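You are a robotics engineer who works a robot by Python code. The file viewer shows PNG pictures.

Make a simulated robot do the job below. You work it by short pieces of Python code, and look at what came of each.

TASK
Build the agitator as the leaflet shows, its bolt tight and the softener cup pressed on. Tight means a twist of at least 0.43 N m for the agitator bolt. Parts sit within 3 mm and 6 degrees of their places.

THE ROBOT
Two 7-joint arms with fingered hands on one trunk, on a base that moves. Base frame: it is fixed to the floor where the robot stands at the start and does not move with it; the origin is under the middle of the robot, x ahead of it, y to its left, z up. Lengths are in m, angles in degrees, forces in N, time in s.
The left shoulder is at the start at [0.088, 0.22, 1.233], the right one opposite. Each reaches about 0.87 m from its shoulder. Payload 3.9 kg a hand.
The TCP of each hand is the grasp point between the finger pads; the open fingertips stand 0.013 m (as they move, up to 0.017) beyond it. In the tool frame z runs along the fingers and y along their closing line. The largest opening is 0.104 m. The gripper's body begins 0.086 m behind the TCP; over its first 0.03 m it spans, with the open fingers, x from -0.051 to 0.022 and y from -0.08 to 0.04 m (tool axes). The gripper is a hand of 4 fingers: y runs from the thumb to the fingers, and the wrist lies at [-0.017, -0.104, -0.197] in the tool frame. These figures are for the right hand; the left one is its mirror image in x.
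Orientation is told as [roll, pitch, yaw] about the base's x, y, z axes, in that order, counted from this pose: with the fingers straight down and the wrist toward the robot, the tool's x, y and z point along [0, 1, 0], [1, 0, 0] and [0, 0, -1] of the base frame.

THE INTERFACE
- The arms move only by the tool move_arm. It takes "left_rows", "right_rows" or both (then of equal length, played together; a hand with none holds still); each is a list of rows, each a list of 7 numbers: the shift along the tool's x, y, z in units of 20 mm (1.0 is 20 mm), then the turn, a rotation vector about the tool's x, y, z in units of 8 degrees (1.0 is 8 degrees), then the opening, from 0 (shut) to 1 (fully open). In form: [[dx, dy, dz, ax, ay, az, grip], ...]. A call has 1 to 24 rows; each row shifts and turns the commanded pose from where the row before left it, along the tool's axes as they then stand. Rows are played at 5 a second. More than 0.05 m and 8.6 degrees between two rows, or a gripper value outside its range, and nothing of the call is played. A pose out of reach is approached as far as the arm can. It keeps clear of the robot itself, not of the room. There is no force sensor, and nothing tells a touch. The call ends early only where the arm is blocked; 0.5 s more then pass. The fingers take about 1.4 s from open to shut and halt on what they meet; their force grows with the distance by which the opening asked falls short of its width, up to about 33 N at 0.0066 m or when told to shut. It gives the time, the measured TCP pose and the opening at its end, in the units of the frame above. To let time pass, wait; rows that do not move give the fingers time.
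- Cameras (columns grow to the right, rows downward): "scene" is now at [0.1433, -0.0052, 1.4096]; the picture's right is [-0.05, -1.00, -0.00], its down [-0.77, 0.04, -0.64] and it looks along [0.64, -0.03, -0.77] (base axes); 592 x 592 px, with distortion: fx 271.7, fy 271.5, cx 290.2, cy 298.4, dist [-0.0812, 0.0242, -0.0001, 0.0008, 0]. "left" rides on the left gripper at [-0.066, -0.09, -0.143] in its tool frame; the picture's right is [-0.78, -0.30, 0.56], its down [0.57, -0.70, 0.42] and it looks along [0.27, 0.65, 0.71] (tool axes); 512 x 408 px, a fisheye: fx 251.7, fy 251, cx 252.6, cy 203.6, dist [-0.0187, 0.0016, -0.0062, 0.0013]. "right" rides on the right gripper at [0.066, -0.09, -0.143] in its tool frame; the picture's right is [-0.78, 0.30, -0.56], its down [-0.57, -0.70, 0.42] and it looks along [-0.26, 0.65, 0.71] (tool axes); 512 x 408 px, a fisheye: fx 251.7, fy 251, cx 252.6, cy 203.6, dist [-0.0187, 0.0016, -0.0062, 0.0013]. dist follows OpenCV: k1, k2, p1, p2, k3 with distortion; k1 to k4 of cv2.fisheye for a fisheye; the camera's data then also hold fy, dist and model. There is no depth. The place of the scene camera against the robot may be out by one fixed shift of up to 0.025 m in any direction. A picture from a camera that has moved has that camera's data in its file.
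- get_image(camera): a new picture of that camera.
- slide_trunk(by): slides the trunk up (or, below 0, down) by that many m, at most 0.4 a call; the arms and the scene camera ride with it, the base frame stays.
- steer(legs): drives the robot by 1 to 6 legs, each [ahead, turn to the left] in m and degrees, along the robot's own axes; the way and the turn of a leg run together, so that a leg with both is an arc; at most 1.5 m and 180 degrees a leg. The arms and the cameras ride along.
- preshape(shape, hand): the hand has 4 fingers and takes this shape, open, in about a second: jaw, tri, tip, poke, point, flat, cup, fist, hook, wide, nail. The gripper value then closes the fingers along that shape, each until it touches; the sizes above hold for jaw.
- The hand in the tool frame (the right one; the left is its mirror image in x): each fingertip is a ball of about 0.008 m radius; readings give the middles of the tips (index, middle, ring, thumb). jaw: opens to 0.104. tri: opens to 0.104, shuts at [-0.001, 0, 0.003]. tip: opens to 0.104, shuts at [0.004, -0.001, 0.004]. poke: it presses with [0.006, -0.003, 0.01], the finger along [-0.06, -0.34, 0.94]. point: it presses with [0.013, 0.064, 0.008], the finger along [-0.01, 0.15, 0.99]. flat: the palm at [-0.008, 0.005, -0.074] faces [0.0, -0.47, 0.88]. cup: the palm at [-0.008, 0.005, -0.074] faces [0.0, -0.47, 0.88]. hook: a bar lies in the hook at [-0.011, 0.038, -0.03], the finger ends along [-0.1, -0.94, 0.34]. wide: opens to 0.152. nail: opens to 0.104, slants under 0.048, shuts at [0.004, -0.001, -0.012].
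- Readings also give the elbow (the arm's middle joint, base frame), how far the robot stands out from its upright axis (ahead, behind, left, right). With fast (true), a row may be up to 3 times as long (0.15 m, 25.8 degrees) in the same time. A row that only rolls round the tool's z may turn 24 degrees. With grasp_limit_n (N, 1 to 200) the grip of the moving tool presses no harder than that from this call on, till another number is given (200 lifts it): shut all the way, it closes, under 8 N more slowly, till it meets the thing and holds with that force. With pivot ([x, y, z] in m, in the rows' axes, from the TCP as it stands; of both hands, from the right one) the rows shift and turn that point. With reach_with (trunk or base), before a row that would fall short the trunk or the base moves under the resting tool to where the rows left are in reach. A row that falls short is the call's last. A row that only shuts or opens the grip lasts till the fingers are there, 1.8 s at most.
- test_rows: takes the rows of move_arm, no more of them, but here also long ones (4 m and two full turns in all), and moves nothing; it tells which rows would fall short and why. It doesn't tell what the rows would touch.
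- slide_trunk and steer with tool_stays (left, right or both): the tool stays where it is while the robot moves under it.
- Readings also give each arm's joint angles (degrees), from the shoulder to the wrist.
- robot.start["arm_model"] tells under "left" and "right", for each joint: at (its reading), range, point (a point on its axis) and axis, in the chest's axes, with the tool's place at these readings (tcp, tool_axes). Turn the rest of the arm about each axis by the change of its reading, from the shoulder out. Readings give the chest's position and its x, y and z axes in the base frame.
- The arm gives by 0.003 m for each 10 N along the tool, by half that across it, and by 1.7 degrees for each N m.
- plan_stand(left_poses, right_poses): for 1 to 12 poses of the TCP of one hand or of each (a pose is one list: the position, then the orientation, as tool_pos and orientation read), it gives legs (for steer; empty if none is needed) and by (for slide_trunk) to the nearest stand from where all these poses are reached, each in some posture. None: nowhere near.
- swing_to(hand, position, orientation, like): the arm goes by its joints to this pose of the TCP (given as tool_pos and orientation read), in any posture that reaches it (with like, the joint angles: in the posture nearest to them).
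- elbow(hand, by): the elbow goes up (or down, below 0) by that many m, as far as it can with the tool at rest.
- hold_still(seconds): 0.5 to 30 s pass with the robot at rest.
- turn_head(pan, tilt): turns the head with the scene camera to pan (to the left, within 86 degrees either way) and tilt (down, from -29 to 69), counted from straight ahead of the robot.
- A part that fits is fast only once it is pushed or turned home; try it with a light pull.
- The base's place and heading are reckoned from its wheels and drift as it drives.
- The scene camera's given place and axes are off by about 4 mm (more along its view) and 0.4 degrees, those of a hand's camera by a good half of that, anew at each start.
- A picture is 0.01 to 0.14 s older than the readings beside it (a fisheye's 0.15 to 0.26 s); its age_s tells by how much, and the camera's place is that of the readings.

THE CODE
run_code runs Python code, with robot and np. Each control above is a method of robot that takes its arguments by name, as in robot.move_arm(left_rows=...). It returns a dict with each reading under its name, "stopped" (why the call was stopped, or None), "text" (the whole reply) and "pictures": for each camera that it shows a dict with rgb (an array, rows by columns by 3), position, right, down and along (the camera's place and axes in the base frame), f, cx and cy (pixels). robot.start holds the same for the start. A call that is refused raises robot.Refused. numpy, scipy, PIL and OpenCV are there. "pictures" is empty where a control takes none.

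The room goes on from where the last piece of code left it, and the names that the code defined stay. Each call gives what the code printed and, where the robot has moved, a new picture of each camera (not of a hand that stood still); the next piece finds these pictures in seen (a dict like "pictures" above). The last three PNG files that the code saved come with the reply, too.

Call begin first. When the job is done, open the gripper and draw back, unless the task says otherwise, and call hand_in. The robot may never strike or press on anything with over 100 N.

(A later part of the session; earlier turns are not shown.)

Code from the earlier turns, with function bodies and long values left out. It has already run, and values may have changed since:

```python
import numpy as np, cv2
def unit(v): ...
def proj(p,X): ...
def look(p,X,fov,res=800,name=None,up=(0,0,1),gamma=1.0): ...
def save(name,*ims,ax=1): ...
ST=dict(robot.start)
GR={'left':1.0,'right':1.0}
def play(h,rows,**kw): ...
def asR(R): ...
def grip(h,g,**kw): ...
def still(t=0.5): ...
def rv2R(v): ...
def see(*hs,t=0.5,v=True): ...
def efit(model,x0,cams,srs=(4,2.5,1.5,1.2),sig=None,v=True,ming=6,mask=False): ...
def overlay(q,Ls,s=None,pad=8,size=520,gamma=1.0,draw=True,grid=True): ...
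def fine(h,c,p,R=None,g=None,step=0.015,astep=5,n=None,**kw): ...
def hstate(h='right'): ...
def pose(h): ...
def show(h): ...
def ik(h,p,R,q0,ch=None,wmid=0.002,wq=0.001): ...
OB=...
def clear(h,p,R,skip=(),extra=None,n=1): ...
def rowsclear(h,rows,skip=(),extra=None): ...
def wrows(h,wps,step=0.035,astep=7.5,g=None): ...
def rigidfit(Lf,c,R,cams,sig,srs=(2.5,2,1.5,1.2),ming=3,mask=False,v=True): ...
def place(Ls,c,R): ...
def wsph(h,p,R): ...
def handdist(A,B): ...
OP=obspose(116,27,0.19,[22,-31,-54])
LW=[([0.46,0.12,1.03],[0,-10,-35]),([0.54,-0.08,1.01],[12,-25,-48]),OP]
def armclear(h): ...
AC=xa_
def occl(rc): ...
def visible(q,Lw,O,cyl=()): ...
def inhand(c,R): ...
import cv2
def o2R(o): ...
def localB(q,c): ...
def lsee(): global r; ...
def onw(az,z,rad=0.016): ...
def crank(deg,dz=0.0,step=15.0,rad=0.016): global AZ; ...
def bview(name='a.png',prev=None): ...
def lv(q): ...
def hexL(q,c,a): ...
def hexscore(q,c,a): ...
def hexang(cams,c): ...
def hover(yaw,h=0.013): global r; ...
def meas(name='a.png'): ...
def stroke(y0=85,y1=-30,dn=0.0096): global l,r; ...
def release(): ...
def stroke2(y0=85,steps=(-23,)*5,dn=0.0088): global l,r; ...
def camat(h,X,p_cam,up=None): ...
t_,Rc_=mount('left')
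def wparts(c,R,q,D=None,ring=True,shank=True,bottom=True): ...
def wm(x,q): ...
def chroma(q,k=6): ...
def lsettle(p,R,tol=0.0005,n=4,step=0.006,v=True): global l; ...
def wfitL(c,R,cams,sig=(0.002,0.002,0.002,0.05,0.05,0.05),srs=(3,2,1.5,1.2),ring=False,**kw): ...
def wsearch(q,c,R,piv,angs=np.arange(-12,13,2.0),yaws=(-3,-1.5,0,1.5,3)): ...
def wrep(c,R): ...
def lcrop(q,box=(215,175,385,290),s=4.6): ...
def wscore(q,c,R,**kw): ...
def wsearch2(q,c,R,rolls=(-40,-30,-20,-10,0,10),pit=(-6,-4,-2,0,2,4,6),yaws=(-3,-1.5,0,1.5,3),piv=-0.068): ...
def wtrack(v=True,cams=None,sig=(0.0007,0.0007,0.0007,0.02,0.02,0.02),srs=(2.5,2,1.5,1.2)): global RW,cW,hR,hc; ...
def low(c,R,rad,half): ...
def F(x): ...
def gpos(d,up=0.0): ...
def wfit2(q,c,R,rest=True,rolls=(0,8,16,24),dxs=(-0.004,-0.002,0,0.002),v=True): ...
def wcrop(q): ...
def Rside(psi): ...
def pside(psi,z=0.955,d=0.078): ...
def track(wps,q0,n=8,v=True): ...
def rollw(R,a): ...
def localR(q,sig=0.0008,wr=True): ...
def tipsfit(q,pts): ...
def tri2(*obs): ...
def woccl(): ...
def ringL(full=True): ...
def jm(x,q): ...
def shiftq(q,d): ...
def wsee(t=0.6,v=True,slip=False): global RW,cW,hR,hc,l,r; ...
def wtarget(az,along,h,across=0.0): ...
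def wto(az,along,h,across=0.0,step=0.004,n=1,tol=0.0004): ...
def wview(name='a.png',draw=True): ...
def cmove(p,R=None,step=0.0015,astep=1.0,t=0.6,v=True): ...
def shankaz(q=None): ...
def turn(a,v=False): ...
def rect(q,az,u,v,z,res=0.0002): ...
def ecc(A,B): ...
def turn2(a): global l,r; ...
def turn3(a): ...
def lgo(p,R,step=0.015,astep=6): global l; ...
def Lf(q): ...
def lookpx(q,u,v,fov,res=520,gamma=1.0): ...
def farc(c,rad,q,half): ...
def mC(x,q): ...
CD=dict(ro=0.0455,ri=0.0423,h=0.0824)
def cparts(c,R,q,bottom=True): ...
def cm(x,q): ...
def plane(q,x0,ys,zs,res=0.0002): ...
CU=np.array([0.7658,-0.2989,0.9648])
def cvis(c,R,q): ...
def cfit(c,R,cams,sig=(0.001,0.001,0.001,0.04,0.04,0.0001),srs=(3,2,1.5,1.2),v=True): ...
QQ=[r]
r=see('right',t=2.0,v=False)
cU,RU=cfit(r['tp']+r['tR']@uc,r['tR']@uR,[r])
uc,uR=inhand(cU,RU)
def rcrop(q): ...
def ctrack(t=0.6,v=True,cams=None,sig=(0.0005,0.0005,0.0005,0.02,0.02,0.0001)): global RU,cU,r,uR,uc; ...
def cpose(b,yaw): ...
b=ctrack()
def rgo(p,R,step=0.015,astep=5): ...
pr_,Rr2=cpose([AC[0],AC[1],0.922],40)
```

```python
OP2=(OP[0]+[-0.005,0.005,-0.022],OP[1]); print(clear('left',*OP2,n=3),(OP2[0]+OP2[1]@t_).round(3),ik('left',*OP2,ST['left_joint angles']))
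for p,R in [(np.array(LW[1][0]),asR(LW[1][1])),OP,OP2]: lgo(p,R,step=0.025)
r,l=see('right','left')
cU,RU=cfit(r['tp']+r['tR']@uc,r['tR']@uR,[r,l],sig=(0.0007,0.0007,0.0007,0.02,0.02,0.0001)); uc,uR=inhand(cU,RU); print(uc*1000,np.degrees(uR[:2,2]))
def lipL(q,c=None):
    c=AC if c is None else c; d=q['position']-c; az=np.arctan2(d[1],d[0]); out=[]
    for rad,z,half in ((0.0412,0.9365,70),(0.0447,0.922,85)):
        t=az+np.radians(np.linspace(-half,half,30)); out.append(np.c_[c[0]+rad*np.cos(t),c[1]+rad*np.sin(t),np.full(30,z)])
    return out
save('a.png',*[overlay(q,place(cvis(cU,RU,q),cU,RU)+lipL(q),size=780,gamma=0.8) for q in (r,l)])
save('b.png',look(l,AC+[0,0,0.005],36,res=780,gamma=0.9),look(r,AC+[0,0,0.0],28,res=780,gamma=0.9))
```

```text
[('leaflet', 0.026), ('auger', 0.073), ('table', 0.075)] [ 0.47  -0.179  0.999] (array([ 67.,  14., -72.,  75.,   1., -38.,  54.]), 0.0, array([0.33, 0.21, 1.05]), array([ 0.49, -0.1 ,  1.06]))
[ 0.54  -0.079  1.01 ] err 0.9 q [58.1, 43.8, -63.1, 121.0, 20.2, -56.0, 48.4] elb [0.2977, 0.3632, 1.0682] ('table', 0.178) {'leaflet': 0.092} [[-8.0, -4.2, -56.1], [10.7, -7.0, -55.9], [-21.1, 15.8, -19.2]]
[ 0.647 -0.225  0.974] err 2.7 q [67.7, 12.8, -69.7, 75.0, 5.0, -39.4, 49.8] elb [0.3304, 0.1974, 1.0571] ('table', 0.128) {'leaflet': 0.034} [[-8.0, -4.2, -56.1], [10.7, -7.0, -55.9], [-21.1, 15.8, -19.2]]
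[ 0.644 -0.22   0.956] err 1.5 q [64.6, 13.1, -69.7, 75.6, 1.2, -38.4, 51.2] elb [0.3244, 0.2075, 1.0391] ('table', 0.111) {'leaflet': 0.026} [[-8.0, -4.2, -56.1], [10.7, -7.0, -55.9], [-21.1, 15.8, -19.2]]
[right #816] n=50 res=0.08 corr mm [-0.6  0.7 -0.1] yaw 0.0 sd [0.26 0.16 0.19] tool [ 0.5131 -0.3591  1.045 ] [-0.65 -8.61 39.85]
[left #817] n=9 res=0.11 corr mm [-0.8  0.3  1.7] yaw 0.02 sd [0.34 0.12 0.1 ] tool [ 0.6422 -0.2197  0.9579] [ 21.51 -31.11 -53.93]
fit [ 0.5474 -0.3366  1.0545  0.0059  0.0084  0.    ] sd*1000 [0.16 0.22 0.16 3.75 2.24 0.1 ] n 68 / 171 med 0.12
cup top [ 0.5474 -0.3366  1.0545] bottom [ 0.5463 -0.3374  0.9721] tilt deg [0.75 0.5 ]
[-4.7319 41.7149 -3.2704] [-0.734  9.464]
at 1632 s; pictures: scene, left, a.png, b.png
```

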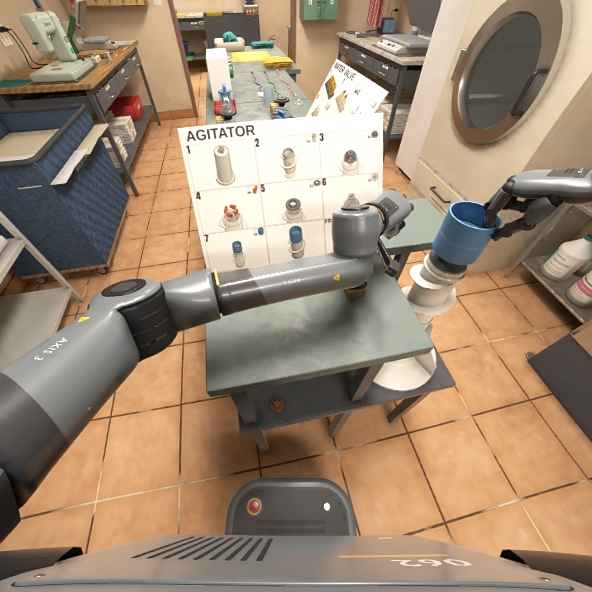

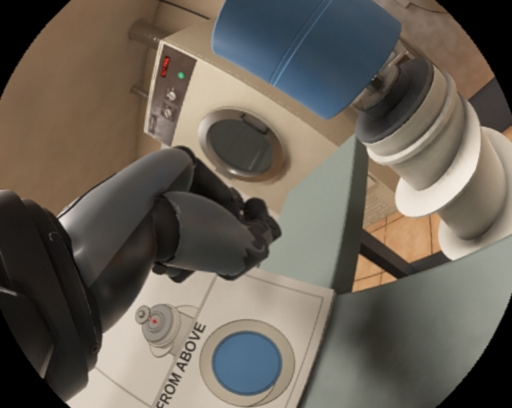

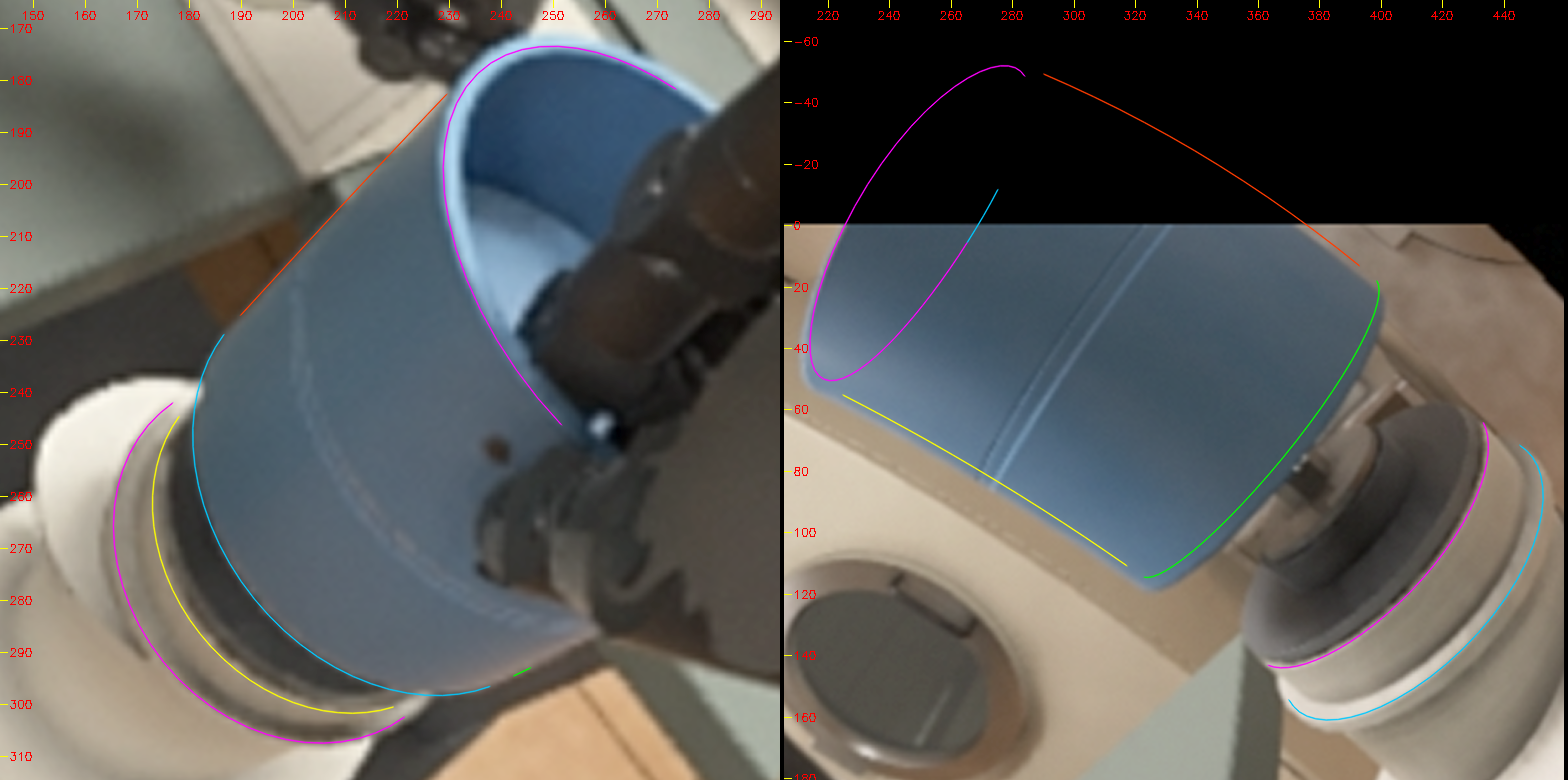

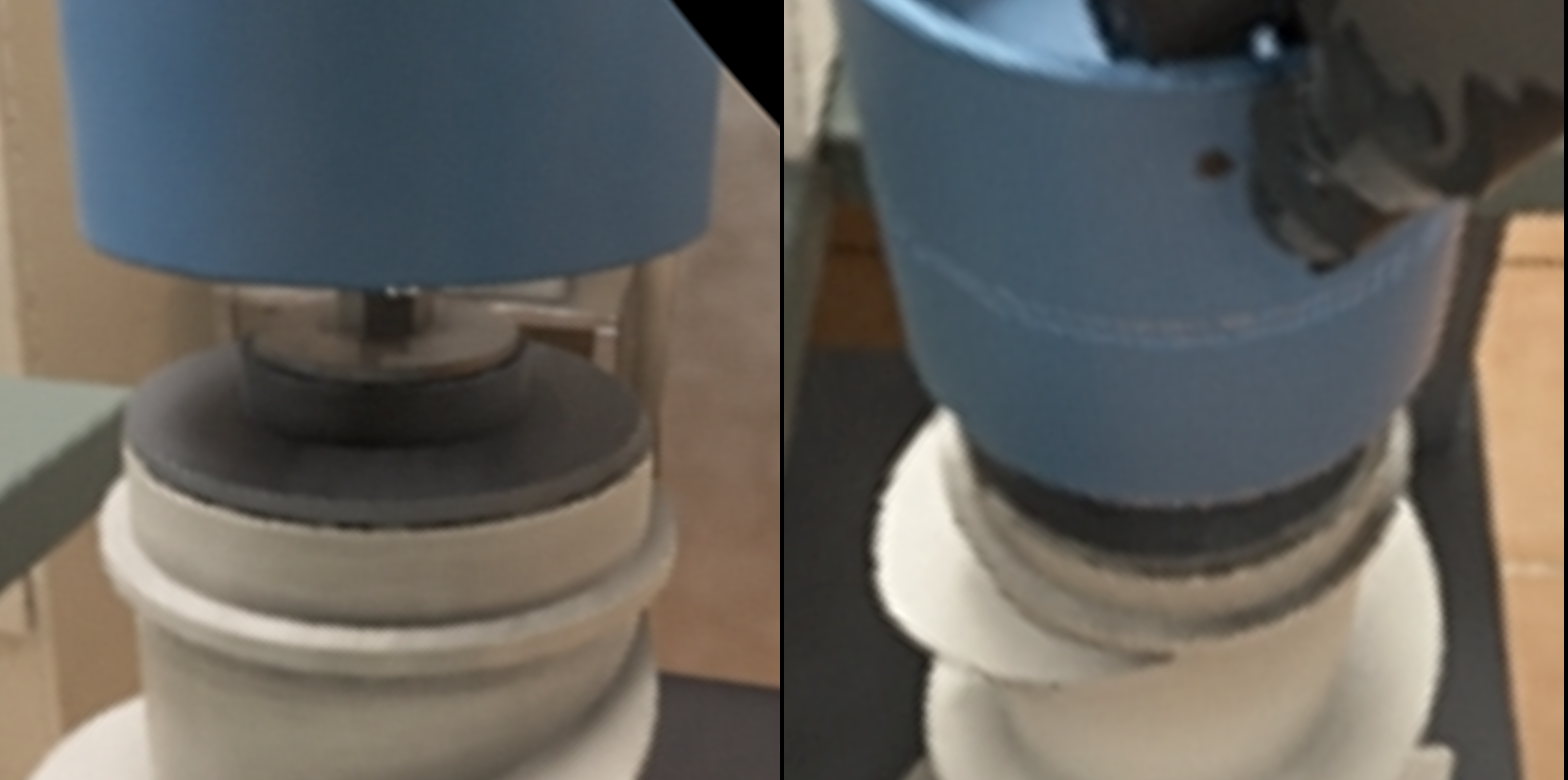

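```python
fine('right',r,*cpose([AC[0]-0.001,AC[1],0.951],40),step=0.007,astep=2); r,l=see('right','left',t=0.8)
def sil(c,R,rad,z0,z1,q,n=12):
    d=R.T@(q['position']-c); az=np.arctan2(d[1],d[0]); hs=np.arccos(rad/np.hypot(d[0],d[1]))
    return [np.c_[np.full(n,rad*np.cos(az+s_*hs)),np.full(n,rad*np.sin(az+s_*hs)),np.linspace(z0,z1,n)] for s_ in (1,-1)]
def narc(c,R,rad,z,q,n=30,m=4):
    d=R.T@(q['position']-c); az=np.arctan2(d[1],d[0]); hs=np.arccos(rad/np.hypot(d[0],d[1]))-np.radians(m); t=az+np.linspace(-hs,hs,n)
    return np.c_[rad*np.cos(t),rad*np.sin(t),np.full(n,z)]
def inpic(q,Lw):
    out=[]
    for L in Lw:
        uv=np.array(proj(q,L))[:,:2]; k=(uv[:,1]>4)&(uv[:,0]<507)&(np.hypot(uv[:,0]-253,uv[:,1]-204)<262)
        if k.sum()>2: out.append(L[k])
    return out
def cedges(c,R,q):
    if q['cam']=='right': return cvis(c,R,q)
    Ls=sil(c,R,CD['ro'],-0.004,-CD['h']+0.003,q,20)+[narc(c,R,CD['ro'],-CD['h'],q,40)]
    return [(L-c)@R for L in inpic(q,place(Ls,c,R))]
c,R=r['tp']+r['tR']@uc,r['tR']@uR; LE={id(q):cedges(c,R,q) for q in (r,l)}
def cm(x,q):
    Ls=[L*[1+x[5]/0.045,1+x[5]/0.045,1+x[6]/0.0824] for L in LE[id(q)]]; return place(Ls,c+x[:3],rv2R([x[3],x[4],0])@R)
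x=efit(cm,np.zeros(7),[r,l],srs=(6,5,4,3,2,1.5,1.2),sig=(.002,.002,.002,.02,.02,.0006,.0006),ming=4); print((x*1000).round(2))
cU,RU=c+x[:3],rv2R([x[3],x[4],0])@R; print('bottom',(cU-(CD['h']+x[6])*RU[:,2]).round(4),'tilt',np.degrees(RU[:2,2]).round(2)); xcup=x
save('a.png',*[overlay(q,cm(x,q)+lipL(q),size=780,gamma=0.8) for q in (r,l)])
save('b.png',overlay(l,lipL(l)+place(sil(AC,np.eye(3),0.0412,-0.002,-0.011,l),AC,np.eye(3)),size=1300,gamma=0.9,pad=14))
```

```text
[right #818] n=45 res=0.07 corr mm [-0.8  0.4  0.4] yaw 0.03 sd [0.24 0.17 0.2 ] tool [ 0.5142 -0.359   1.0221] [-0.57 -9.44 40.14]
[left #819] n=9 res=0.11 corr mm [-0.8  0.4  1.7] yaw 0.02 sd [0.33 0.12 0.1 ] tool [ 0.6423 -0.2196  0.9578] [ 21.5  -31.11 -53.93]
fit [ 0.0019 -0.0004 -0.0015  0.0079 -0.0003  0.0005  0.0013] sd*1000 [0.16 0.28 0.21 4.17 3.08 0.12 0.22] n 109 / 134 med 0.32
[ 1.95 -0.37 -1.51  7.92 -0.3   0.53  1.27]
bottom [ 0.55  -0.336  0.947] tilt [ 0.14 -0.54]
at 1634 s; pictures: scene, right, a.png, b.png
```

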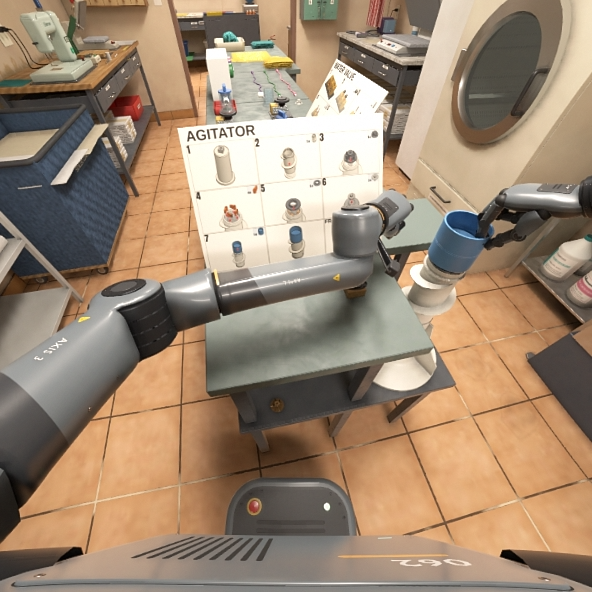

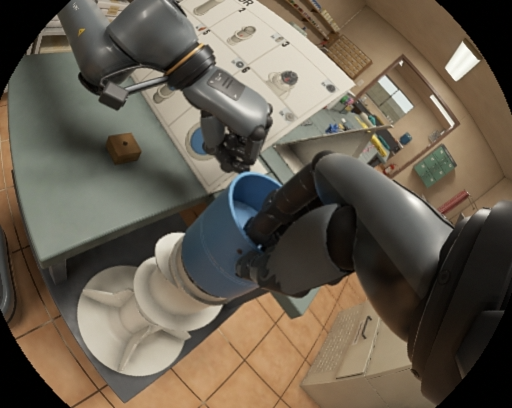

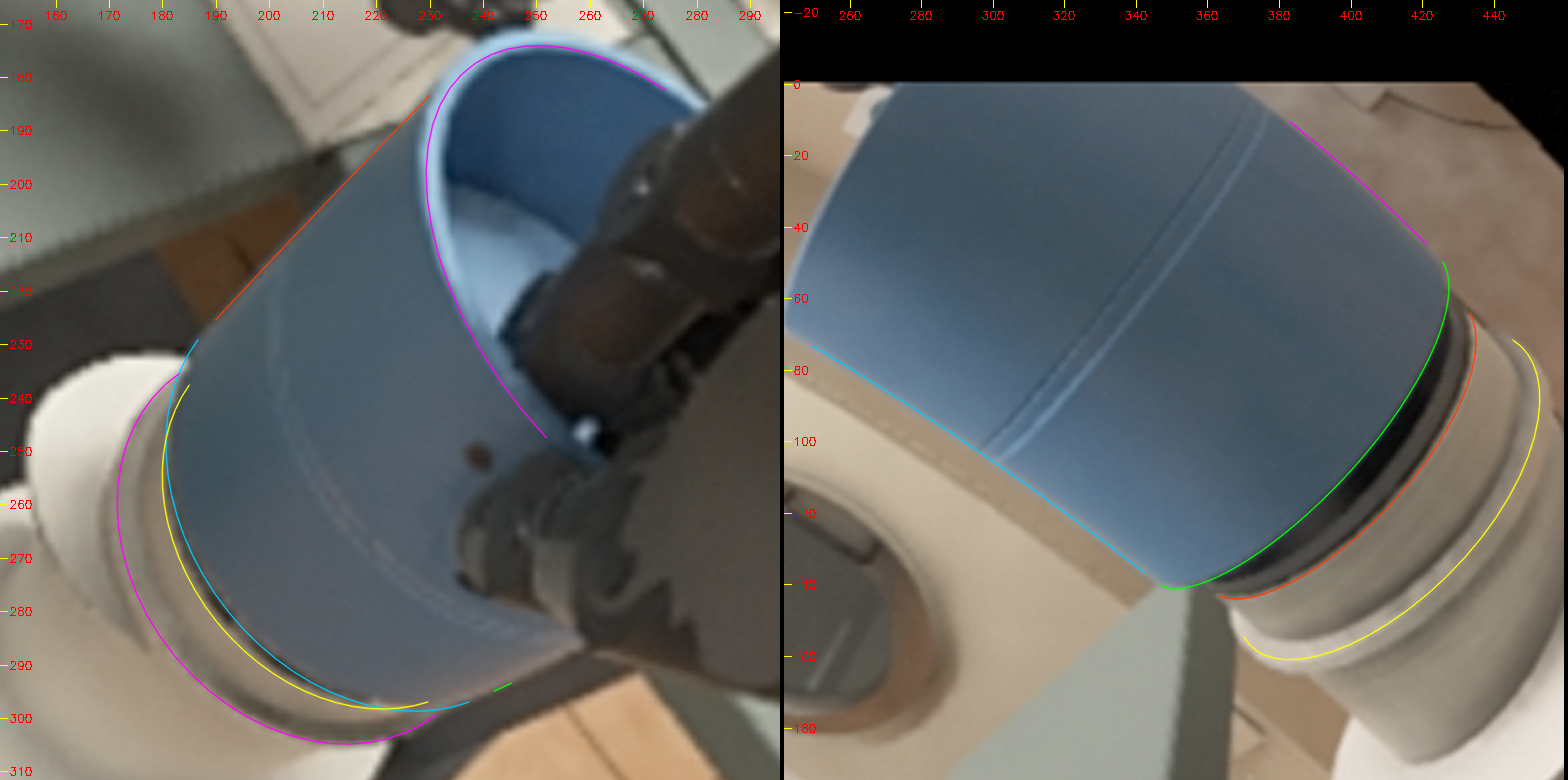

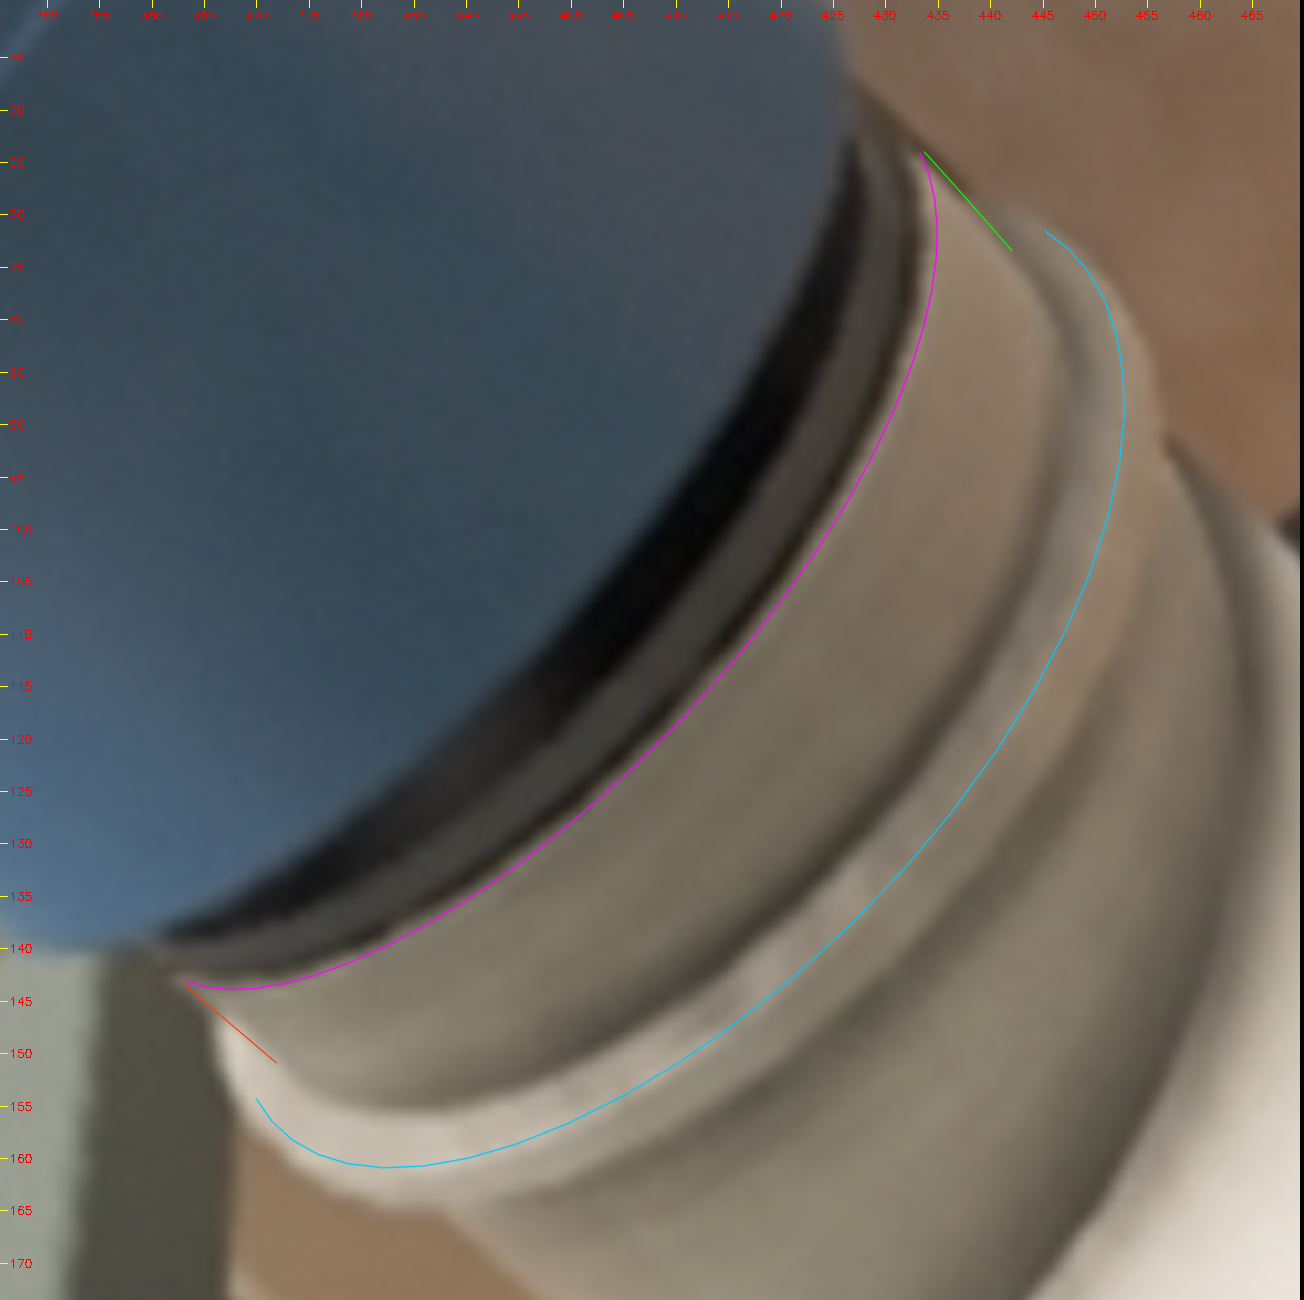

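```python
CD['ro']+=xcup[5]; CD['ri']+=xcup[5]; CD['h']+=xcup[6]; uc,uR=inhand(cU,RU); print(CD)
I3=np.eye(3)
def am(x,q):
    c=np.array([x[0],x[1],0]); A0=np.array([AC[0],AC[1],0.93])
    Ls=[narc(A0,I3,0.0409,0,q,30,6)*[x[2]/0.0409,x[2]/0.0409,1]+[0,0,x[3]],narc(A0,I3,0.0409,0,q,30,10)*[x[2]/0.0409,x[2]/0.0409,1]+[0,0,x[4]]]
    if q['cam']=='left':
        Ls+=[L*[x[2]/0.0409,x[2]/0.0409,1] for L in sil(A0,I3,0.0409,0.935,0.925,q,8)]
        Ls+=[L*[x[5]/0.045,x[5]/0.045,1] for L in sil(A0,I3,0.045,0.9215,0.919,q,4)]
        Ls+=[L*[x[2]/0.0409,x[2]/0.0409,1] for L in sil(A0,I3,0.0409,0.912,0.903,q,8)]
    return [L+c for L in Ls]
xa=efit(am,[AC[0],AC[1],0.0409,0.937,0.9225,0.045],[r,l],srs=(2,1.5,1.2),sig=(.001,.001,.0005,.001,.001,.001),ming=4); print(xa.round(4))
save('a.png',*[overlay(q,am(xa,q),size=780,gamma=0.9) for q in (r,l)])
def ctrack2(t=0.7,v=True):
    global r,l,cU,RU,uc,uR
    r,l=see('right','left',t=t,v=False); c,R=r['tp']+r['tR']@uc,r['tR']@uR
    cU,RU=rigidfit(lambda q:cedges(c,R,q),c,R,[r,l],(0.0007,0.0007,0.0007,0.015,0.015,0.0001),srs=(4,3,2,1.5,1.2),v=False); uc,uR=inhand(cU,RU); b=cU-CD['h']*RU[:,2]
    if v: print('bottom z %.4f'%b[2],'off lip mm',((b-AX)[:2]*1000).round(2),'tilt',np.degrees(RU[:2,2]).round(2),'in hand',(uc*1000).round(1),np.degrees(uR[:2,2]).round(2),'tcp z %.4f'%r['tp'][2])
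    return b
AX=np.array([xa[0],xa[1],xa[4]])
b=ctrack2(0.5)
for i in range(3):
    fine('right',r,*cpose([AX[0],AX[1],0.9435],40),step=0.002,astep=2); b=ctrack2()
    if np.hypot(*(b-AX)[:2])<0.0006: break
save('b.png',look(l,AC+[0,0,0.005],36,res=780,gamma=0.9),look(r,AC+[0,0,0.0],28,res=780,gamma=0.9))
```

```text
{'ro': np.float64(0.045531558197258105), 'ri': np.float64(0.04303155819725811), 'h': np.float64(0.08367360676469146)}
fit [ 0.5491 -0.3365  0.0408  0.937   0.9229  0.0455] sd*1000 [0.09 0.12 0.08 0.1  0.12 0.15] n 137 / 150 med 0.11
[ 0.5491 -0.3365  0.0408  0.937   0.9229  0.0455]
bottom z 0.9472 off lip mm [0.75 0.4 ] tilt [ 0.05 -0.22] in hand [-5.8 42.9 -1.7] [-0.77  9.3 ] tcp z 1.0220
bottom z 0.9435 off lip mm [ 0.74 -0.27] tilt [-0.37 -0.33] in hand [-6.1 42.9 -1.7] [-0.57  8.9 ] tcp z 1.0184
bottom z 0.9437 off lip mm [ 0.03 -0.21] tilt [-0.41  0.07] in hand [-6.1 42.8 -1.7] [-0.61  8.75] tcp z 1.0189
at 1637 s; pictures: scene, right, a.png, b.png
```

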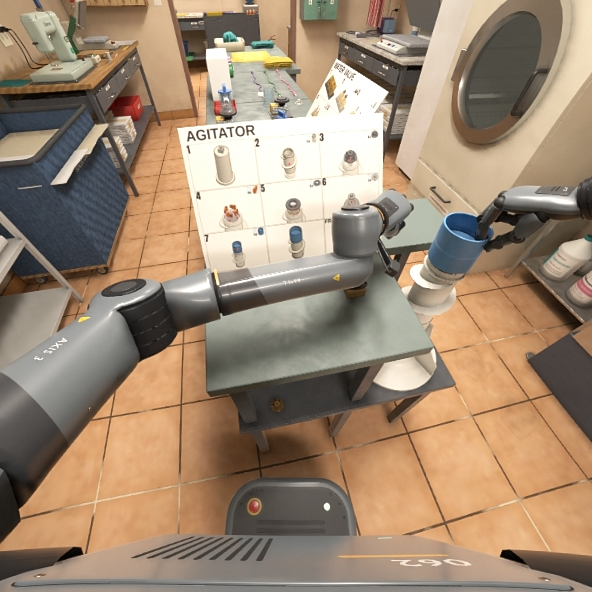

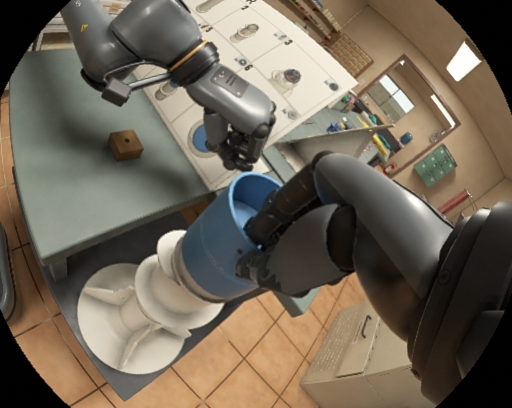

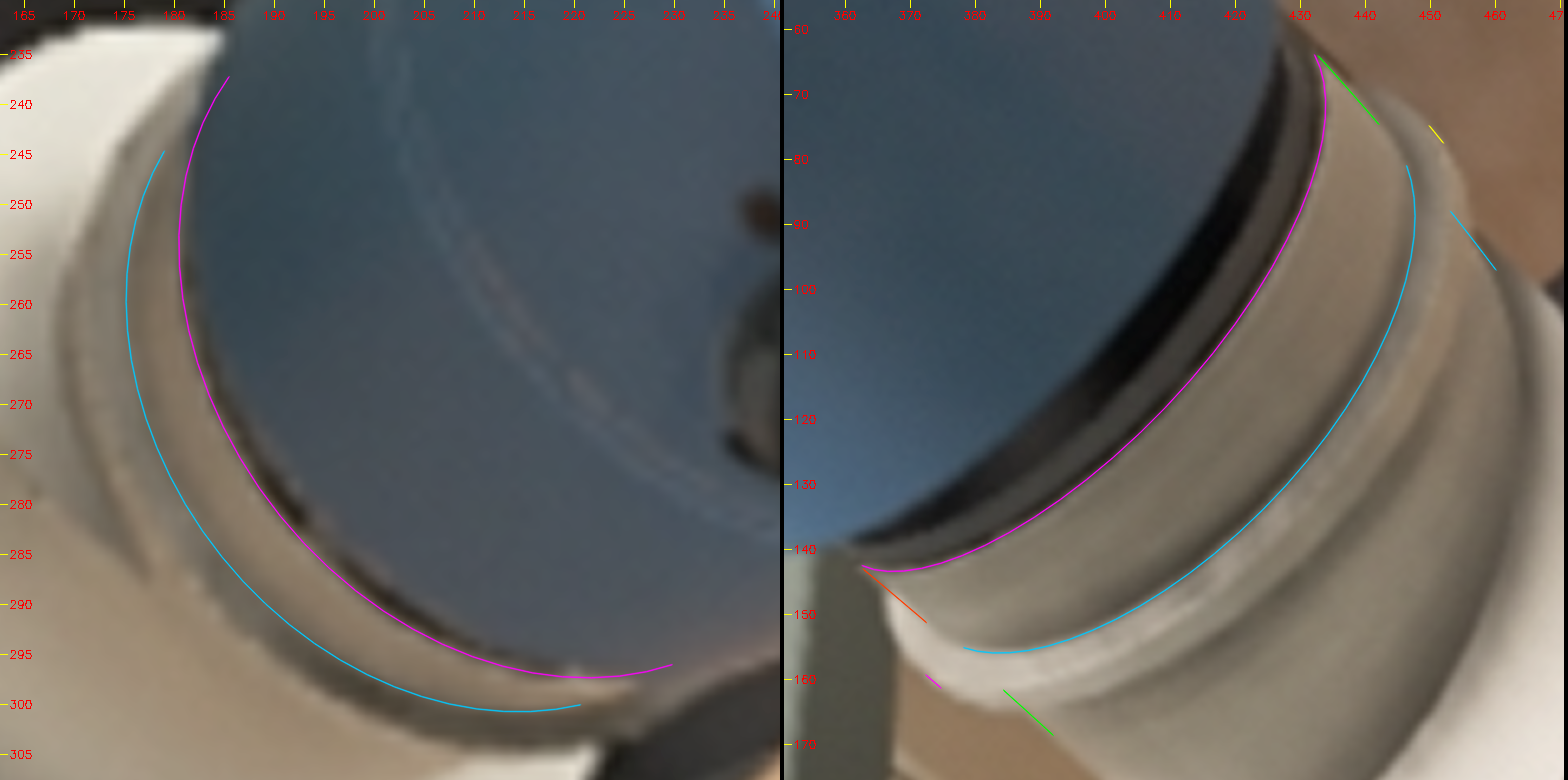

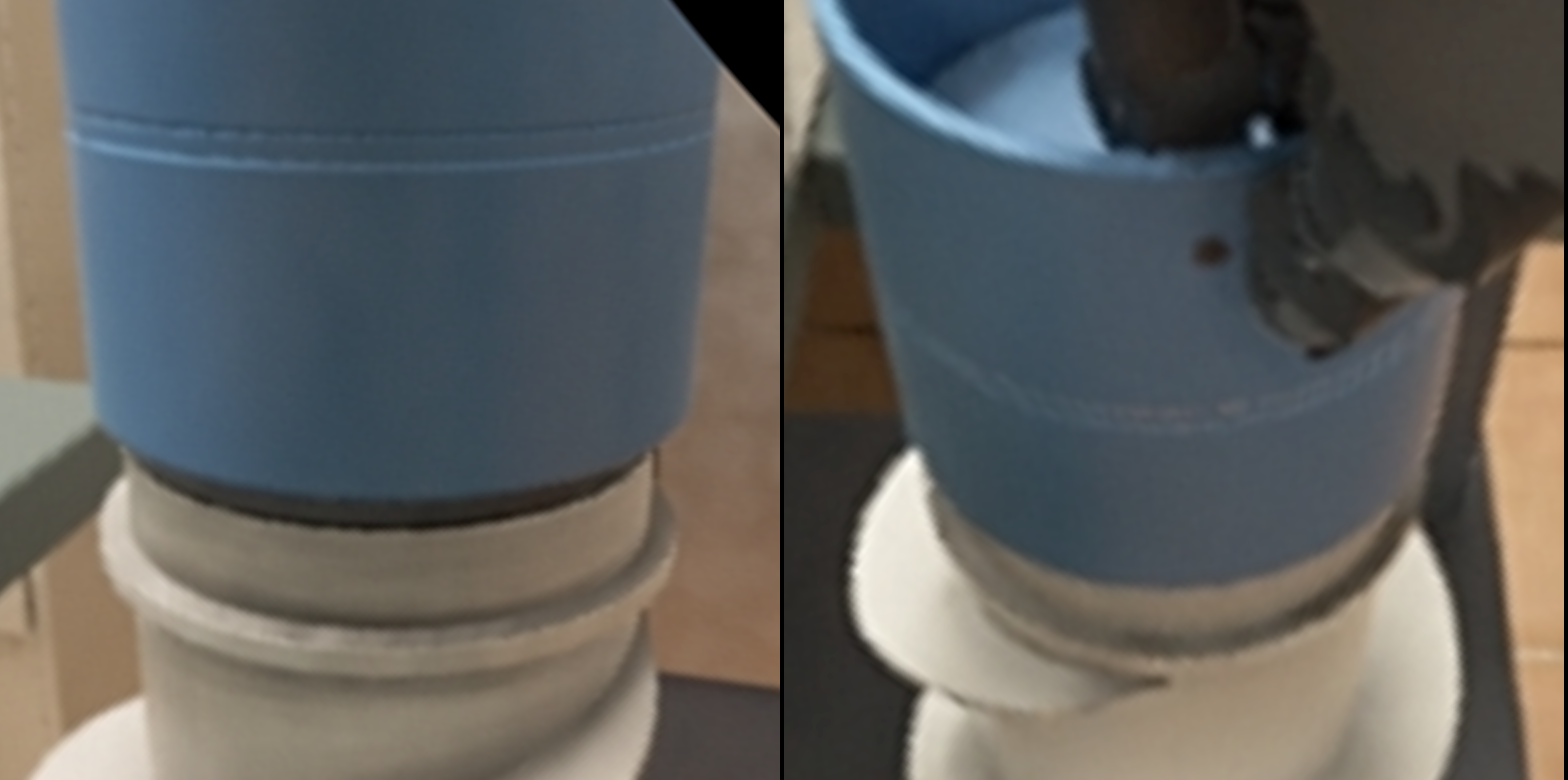

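```python
for z in (0.9395,0.9365,0.9335,0.9305,0.9275,0.9245):
    t0=uR[:2,2].copy(); p,R=cpose([AX[0],AX[1],z],40)
    fine('right',r,p,r['tR'] if z<0.937 else R,step=0.0015,astep=2); b=ctrack2()
    if b[2]-z>0.0015 or np.degrees(np.abs(uR[:2,2]-t0).max())>1.0: print('resistance'); break
save('b.png',look(l,AC+[0,0,0.005],36,res=780,gamma=0.9),look(r,AC+[0,0,0.0],28,res=780,gamma=0.9))
```

```text
bottom z 0.9396 off lip mm [-0.07 -0.09] tilt [0.37 0.41] in hand [-6.  43.2 -1.5] [-0.49  9.13] tcp z 1.0153
bottom z 0.9364 off lip mm [-0.23 -0.45] tilt [0.01 0.26] in hand [-6.  43.2 -1.7] [-0.39  8.76] tcp z 1.0119
bottom z 0.9338 off lip mm [-0.54 -0.12] tilt [-0.06 -0.  ] in hand [-6.1 43.1 -1.9] [-0.56  8.58] tcp z 1.0091
bottom z 0.9298 off lip mm [ 0.25 -0.4 ] tilt [0.66 0.19] in hand [-6.  43.  -1.5] [-0.86  9.18] tcp z 1.0055
bottom z 0.9274 off lip mm [-1.52 -0.01] tilt [0.7  0.24] in hand [-5.9 43.1 -1.5] [-0.85  9.27] tcp z 1.0030
bottom z 0.9235 off lip mm [-0.21 -0.43] tilt [0.42 0.73] in hand [-6.1 43.2 -1.3] [-0.31  9.37] tcp z 0.9993
at 1646 s; pictures: scene, right, b.png
```

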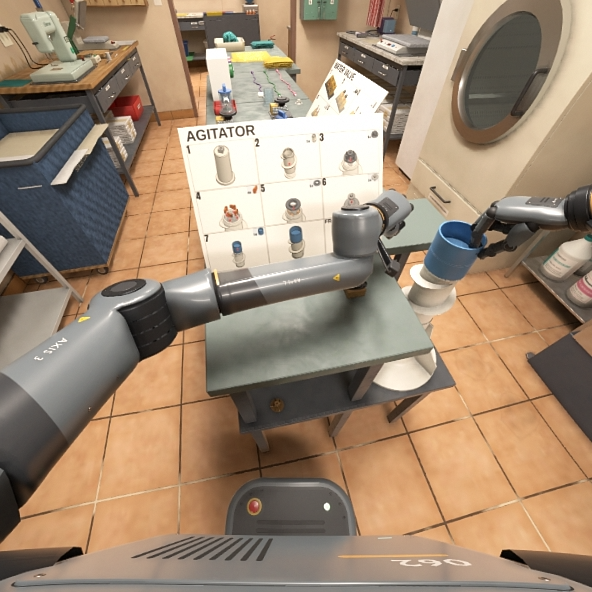

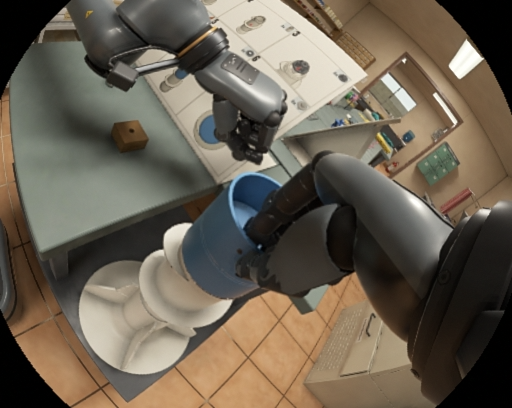

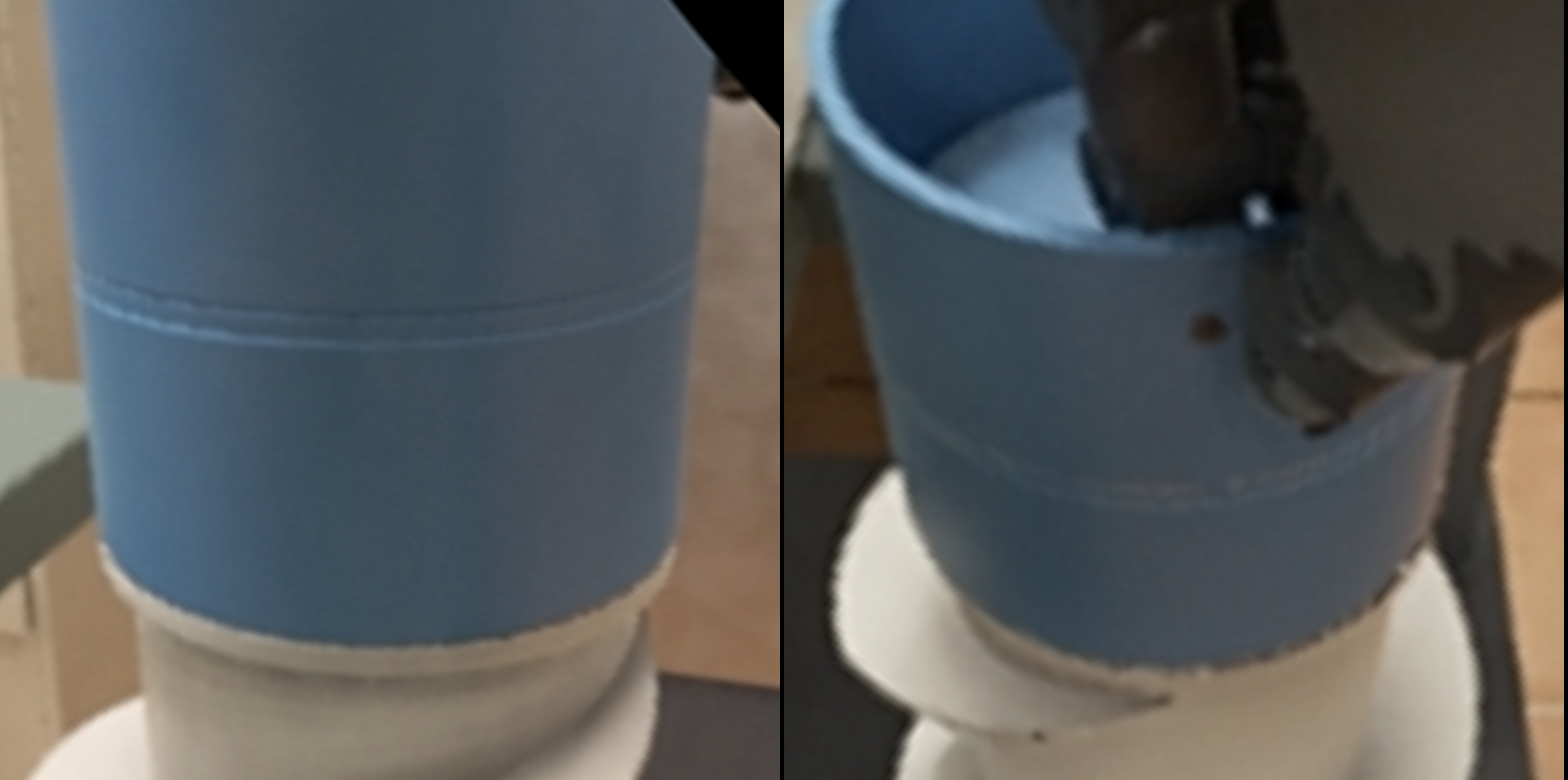

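```python
def zmove(d,step=0.001):
    n=max(1,int(np.ceil(abs(d)/step))); v=pose('right')[1].T@np.array([0,0,d/n])/0.02; play('right',[[*v,0,0,0,GR['right']]]*n)
zc=r['tp'][2]; QL=[l]
for d in (-0.002,-0.002,0.004,0.002,0.0015):
    zmove(d); zc+=d; print('cmd %.4f'%zc,end=' '); ctrack2(); QL.append(l)
zmove(-0.0035); zc-=0.0035; print('cmd %.4f'%zc,end=' '); ctrack2()
save('b.png',*[look(q,AC+[0,0,-0.01],32,res=520,gamma=0.9) for q in (QL[0],QL[2],QL[5])])
```

```text
cmd 0.9973 bottom z 0.9228 off lip mm [ 0.77 -0.03] tilt [-0.03  0.47] in hand [-5.9 43.4 -2. ] [-0.2  8.9] tcp z 0.9980
cmd 0.9953 bottom z 0.9227 off lip mm [ 1.32 -0.31] tilt [-0.28  0.57] in hand [-5.9 43.7 -2.2] [0.01 8.79] tcp z 0.9975
cmd 0.9993 bottom z 0.9235 off lip mm [-0.28 -0.56] tilt [0.44 0.92] in hand [-5.6 43.1 -1.3] [-0.14  9.5 ] tcp z 0.9993
cmd 1.0013 bottom z 0.9239 off lip mm [-0.91 -0.6 ] tilt [1.47 1.24] in hand [-5.7 43.5  0.5] [-0.56 10.49] tcp z 1.0015
cmd 1.0028 bottom z 0.9239 off lip mm [-0.46 -0.59] tilt [0.59 1.43] in hand [-5.3 42.5  1.7] [0.14 9.94] tcp z 1.0028
cmd 0.9993 bottom z 0.9234 off lip mm [-0.21 -0.69] tilt [0.17 0.88] in hand [-5.7 42.9 -0.7] [-0.04  9.27] tcp z 0.9998
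at 1655 s; pictures: scene, b.png
```

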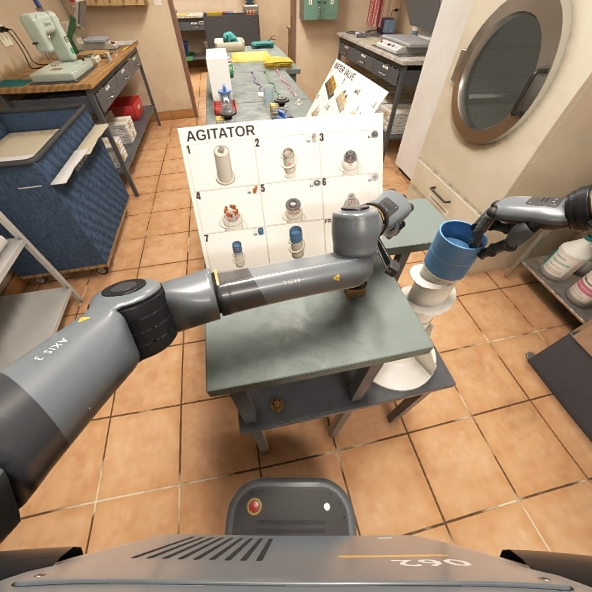

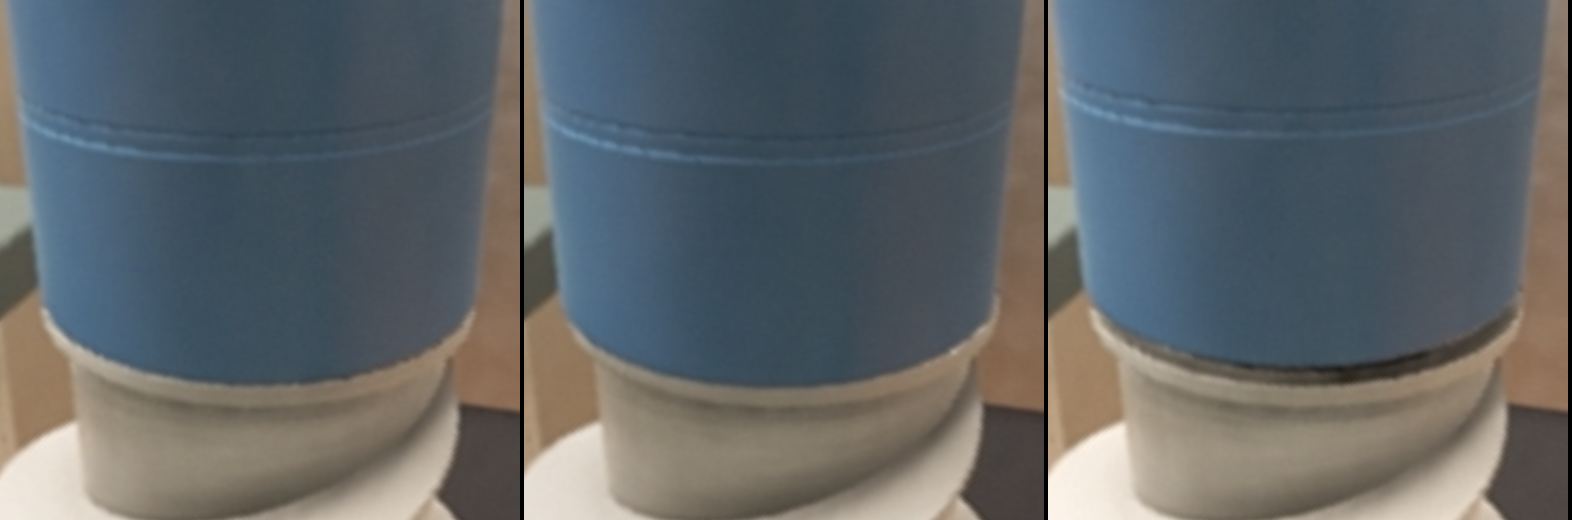

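```python
def cgap(q=None):
    """height of the cup's lower edge over its first seated picture, from the floor lines on its wall (left camera)"""
    q=l if q is None else q
    def unroll(qq):
        d=qq['position']-AX; az=np.arctan2(d[1],d[0]); T,Z=np.meshgrid(az+np.radians(np.linspace(-60,60,300)),np.arange(0.975,0.905,-0.0001))
        X=np.stack([AX[0]+0.0455*np.cos(T),AX[1]+0.0455*np.sin(T),Z],-1); uv=np.array(proj(qq,X.reshape(-1,3)),np.float32)[:,:2].reshape(*T.shape,2)
        return cv2.remap(qq['rgb'],uv[...,0].copy(),uv[...,1].copy(),cv2.INTER_CUBIC).astype(np.float32)
    U=unroll(q); out=[]
    for k in (slice(0,100),slice(100,200),slice(200,300)):
        g=U[:,k].mean((1,2)); hp=cv2.GaussianBlur(g[:,None],(0,0),3)[:,0]-cv2.GaussianBlur(g[:,None],(0,0),20)[:,0]; i=50+np.argmax(hp[50:260])
        bl=(U[:,k,2]-U[:,k,0]).mean(1); j=400+np.argmax(bl[400:]<0.5*(bl[380]+bl[600])); out.append((round(975-0.1*i,1),round(975-0.1*j,1)))
    return out
for q in QL: print(cgap(q))
def cstate(lbl=''):
    global r,l
    r,l=see('right','left',t=0.7,v=False); print(lbl,'cmd %.4f tcp %.4f'%(zc,r['tp'][2]),'force ~%.0f N'%((r['tp'][2]-zc)/0.0003),'line/edge z',cgap(),(np.array(ST['right_fingertips'])[[0,1,3],2]*1000).round(1)); QL.append(l)
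QL=[]; cstate('now')
for d in (-0.004,-0.002,-0.002):
    zmove(d); zc+=d; cstate('press')
still(1.0)
for d in (0.0068,0.0012,0.0012):
    zmove(d); zc+=d; cstate('back')
save('b.png',*[look(q,AC+[0,0,-0.01],32,res=520,gamma=0.9) for q in (QL[0],QL[3],QL[6])])
```

```text
[(np.float64(962.4), np.float64(923.3)), (np.float64(962.7), np.float64(923.4)), (np.float64(963.4), np.float64(924.0))]
[(np.float64(962.1), np.float64(922.5)), (np.float64(962.3), np.float64(922.9)), (np.float64(962.7), np.float64(923.7))]
[(np.float64(962.1), np.float64(922.3)), (np.float64(962.3), np.float64(922.9)), (np.float64(962.6), np.float64(923.8))]
[(np.float64(962.9), np.float64(923.6)), (np.float64(963.2), np.float64(923.6)), (np.float64(963.7), np.float64(924.2))]
[(np.float64(965.0), np.float64(925.3)), (np.float64(965.4), np.float64(925.6)), (np.float64(966.0), np.float64(925.9))]
[(np.float64(966.1), np.float64(926.4)), (np.float64(966.4), np.float64(926.4)), (np.float64(967.2), np.float64(927.0))]
now cmd 0.9993 tcp 0.9999 force ~2 N line/edge z [(np.float64(963.4), np.float64(923.9)), (np.float64(963.6), np.float64(923.8)), (np.float64(964.0), np.float64(924.3))] [4.6 4.  2.7]
press cmd 0.9953 tcp 0.9973 force ~7 N line/edge z [(np.float64(962.2), np.float64(922.5)), (np.float64(962.3), np.float64(922.9)), (np.float64(962.6), np.float64(923.8))] [4.6 4.  2.7]
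press cmd 0.9933 tcp 0.9971 force ~13 N line/edge z [(np.float64(962.4), np.float64(923.1)), (np.float64(962.4), np.float64(923.2)), (np.float64(962.6), np.float64(923.9))] [4.6 4.5 2.7]
press cmd 0.9913 tcp 0.9968 force ~18 N line/edge z [(np.float64(962.7), np.float64(923.5)), (np.float64(962.6), np.float64(923.4)), (np.float64(962.7), np.float64(923.9))] [4.6 4.5 2.7]
back cmd 0.9981 tcp 0.9984 force ~1 N line/edge z [(np.float64(961.8), np.float64(922.1)), (np.float64(962.4), np.float64(923.1)), (np.float64(963.2), np.float64(924.7))] [4.6 3.3 2.7]
back cmd 0.9993 tcp 0.9986 force ~-3 N line/edge z [(np.float64(962.4), np.float64(922.7)), (np.float64(962.9), np.float64(923.5)), (np.float64(963.7), np.float64(924.9))] [4.6 3.3 2.7]
back cmd 1.0005 tcp 0.9993 force ~-4 N line/edge z [(np.float64(963.1), np.float64(923.4)), (np.float64(963.7), np.float64(924.3)), (np.float64(964.5), np.float64(925.8))] [4.6 3.3 2.7]
at 1666 s; pictures: scene, b.png
```

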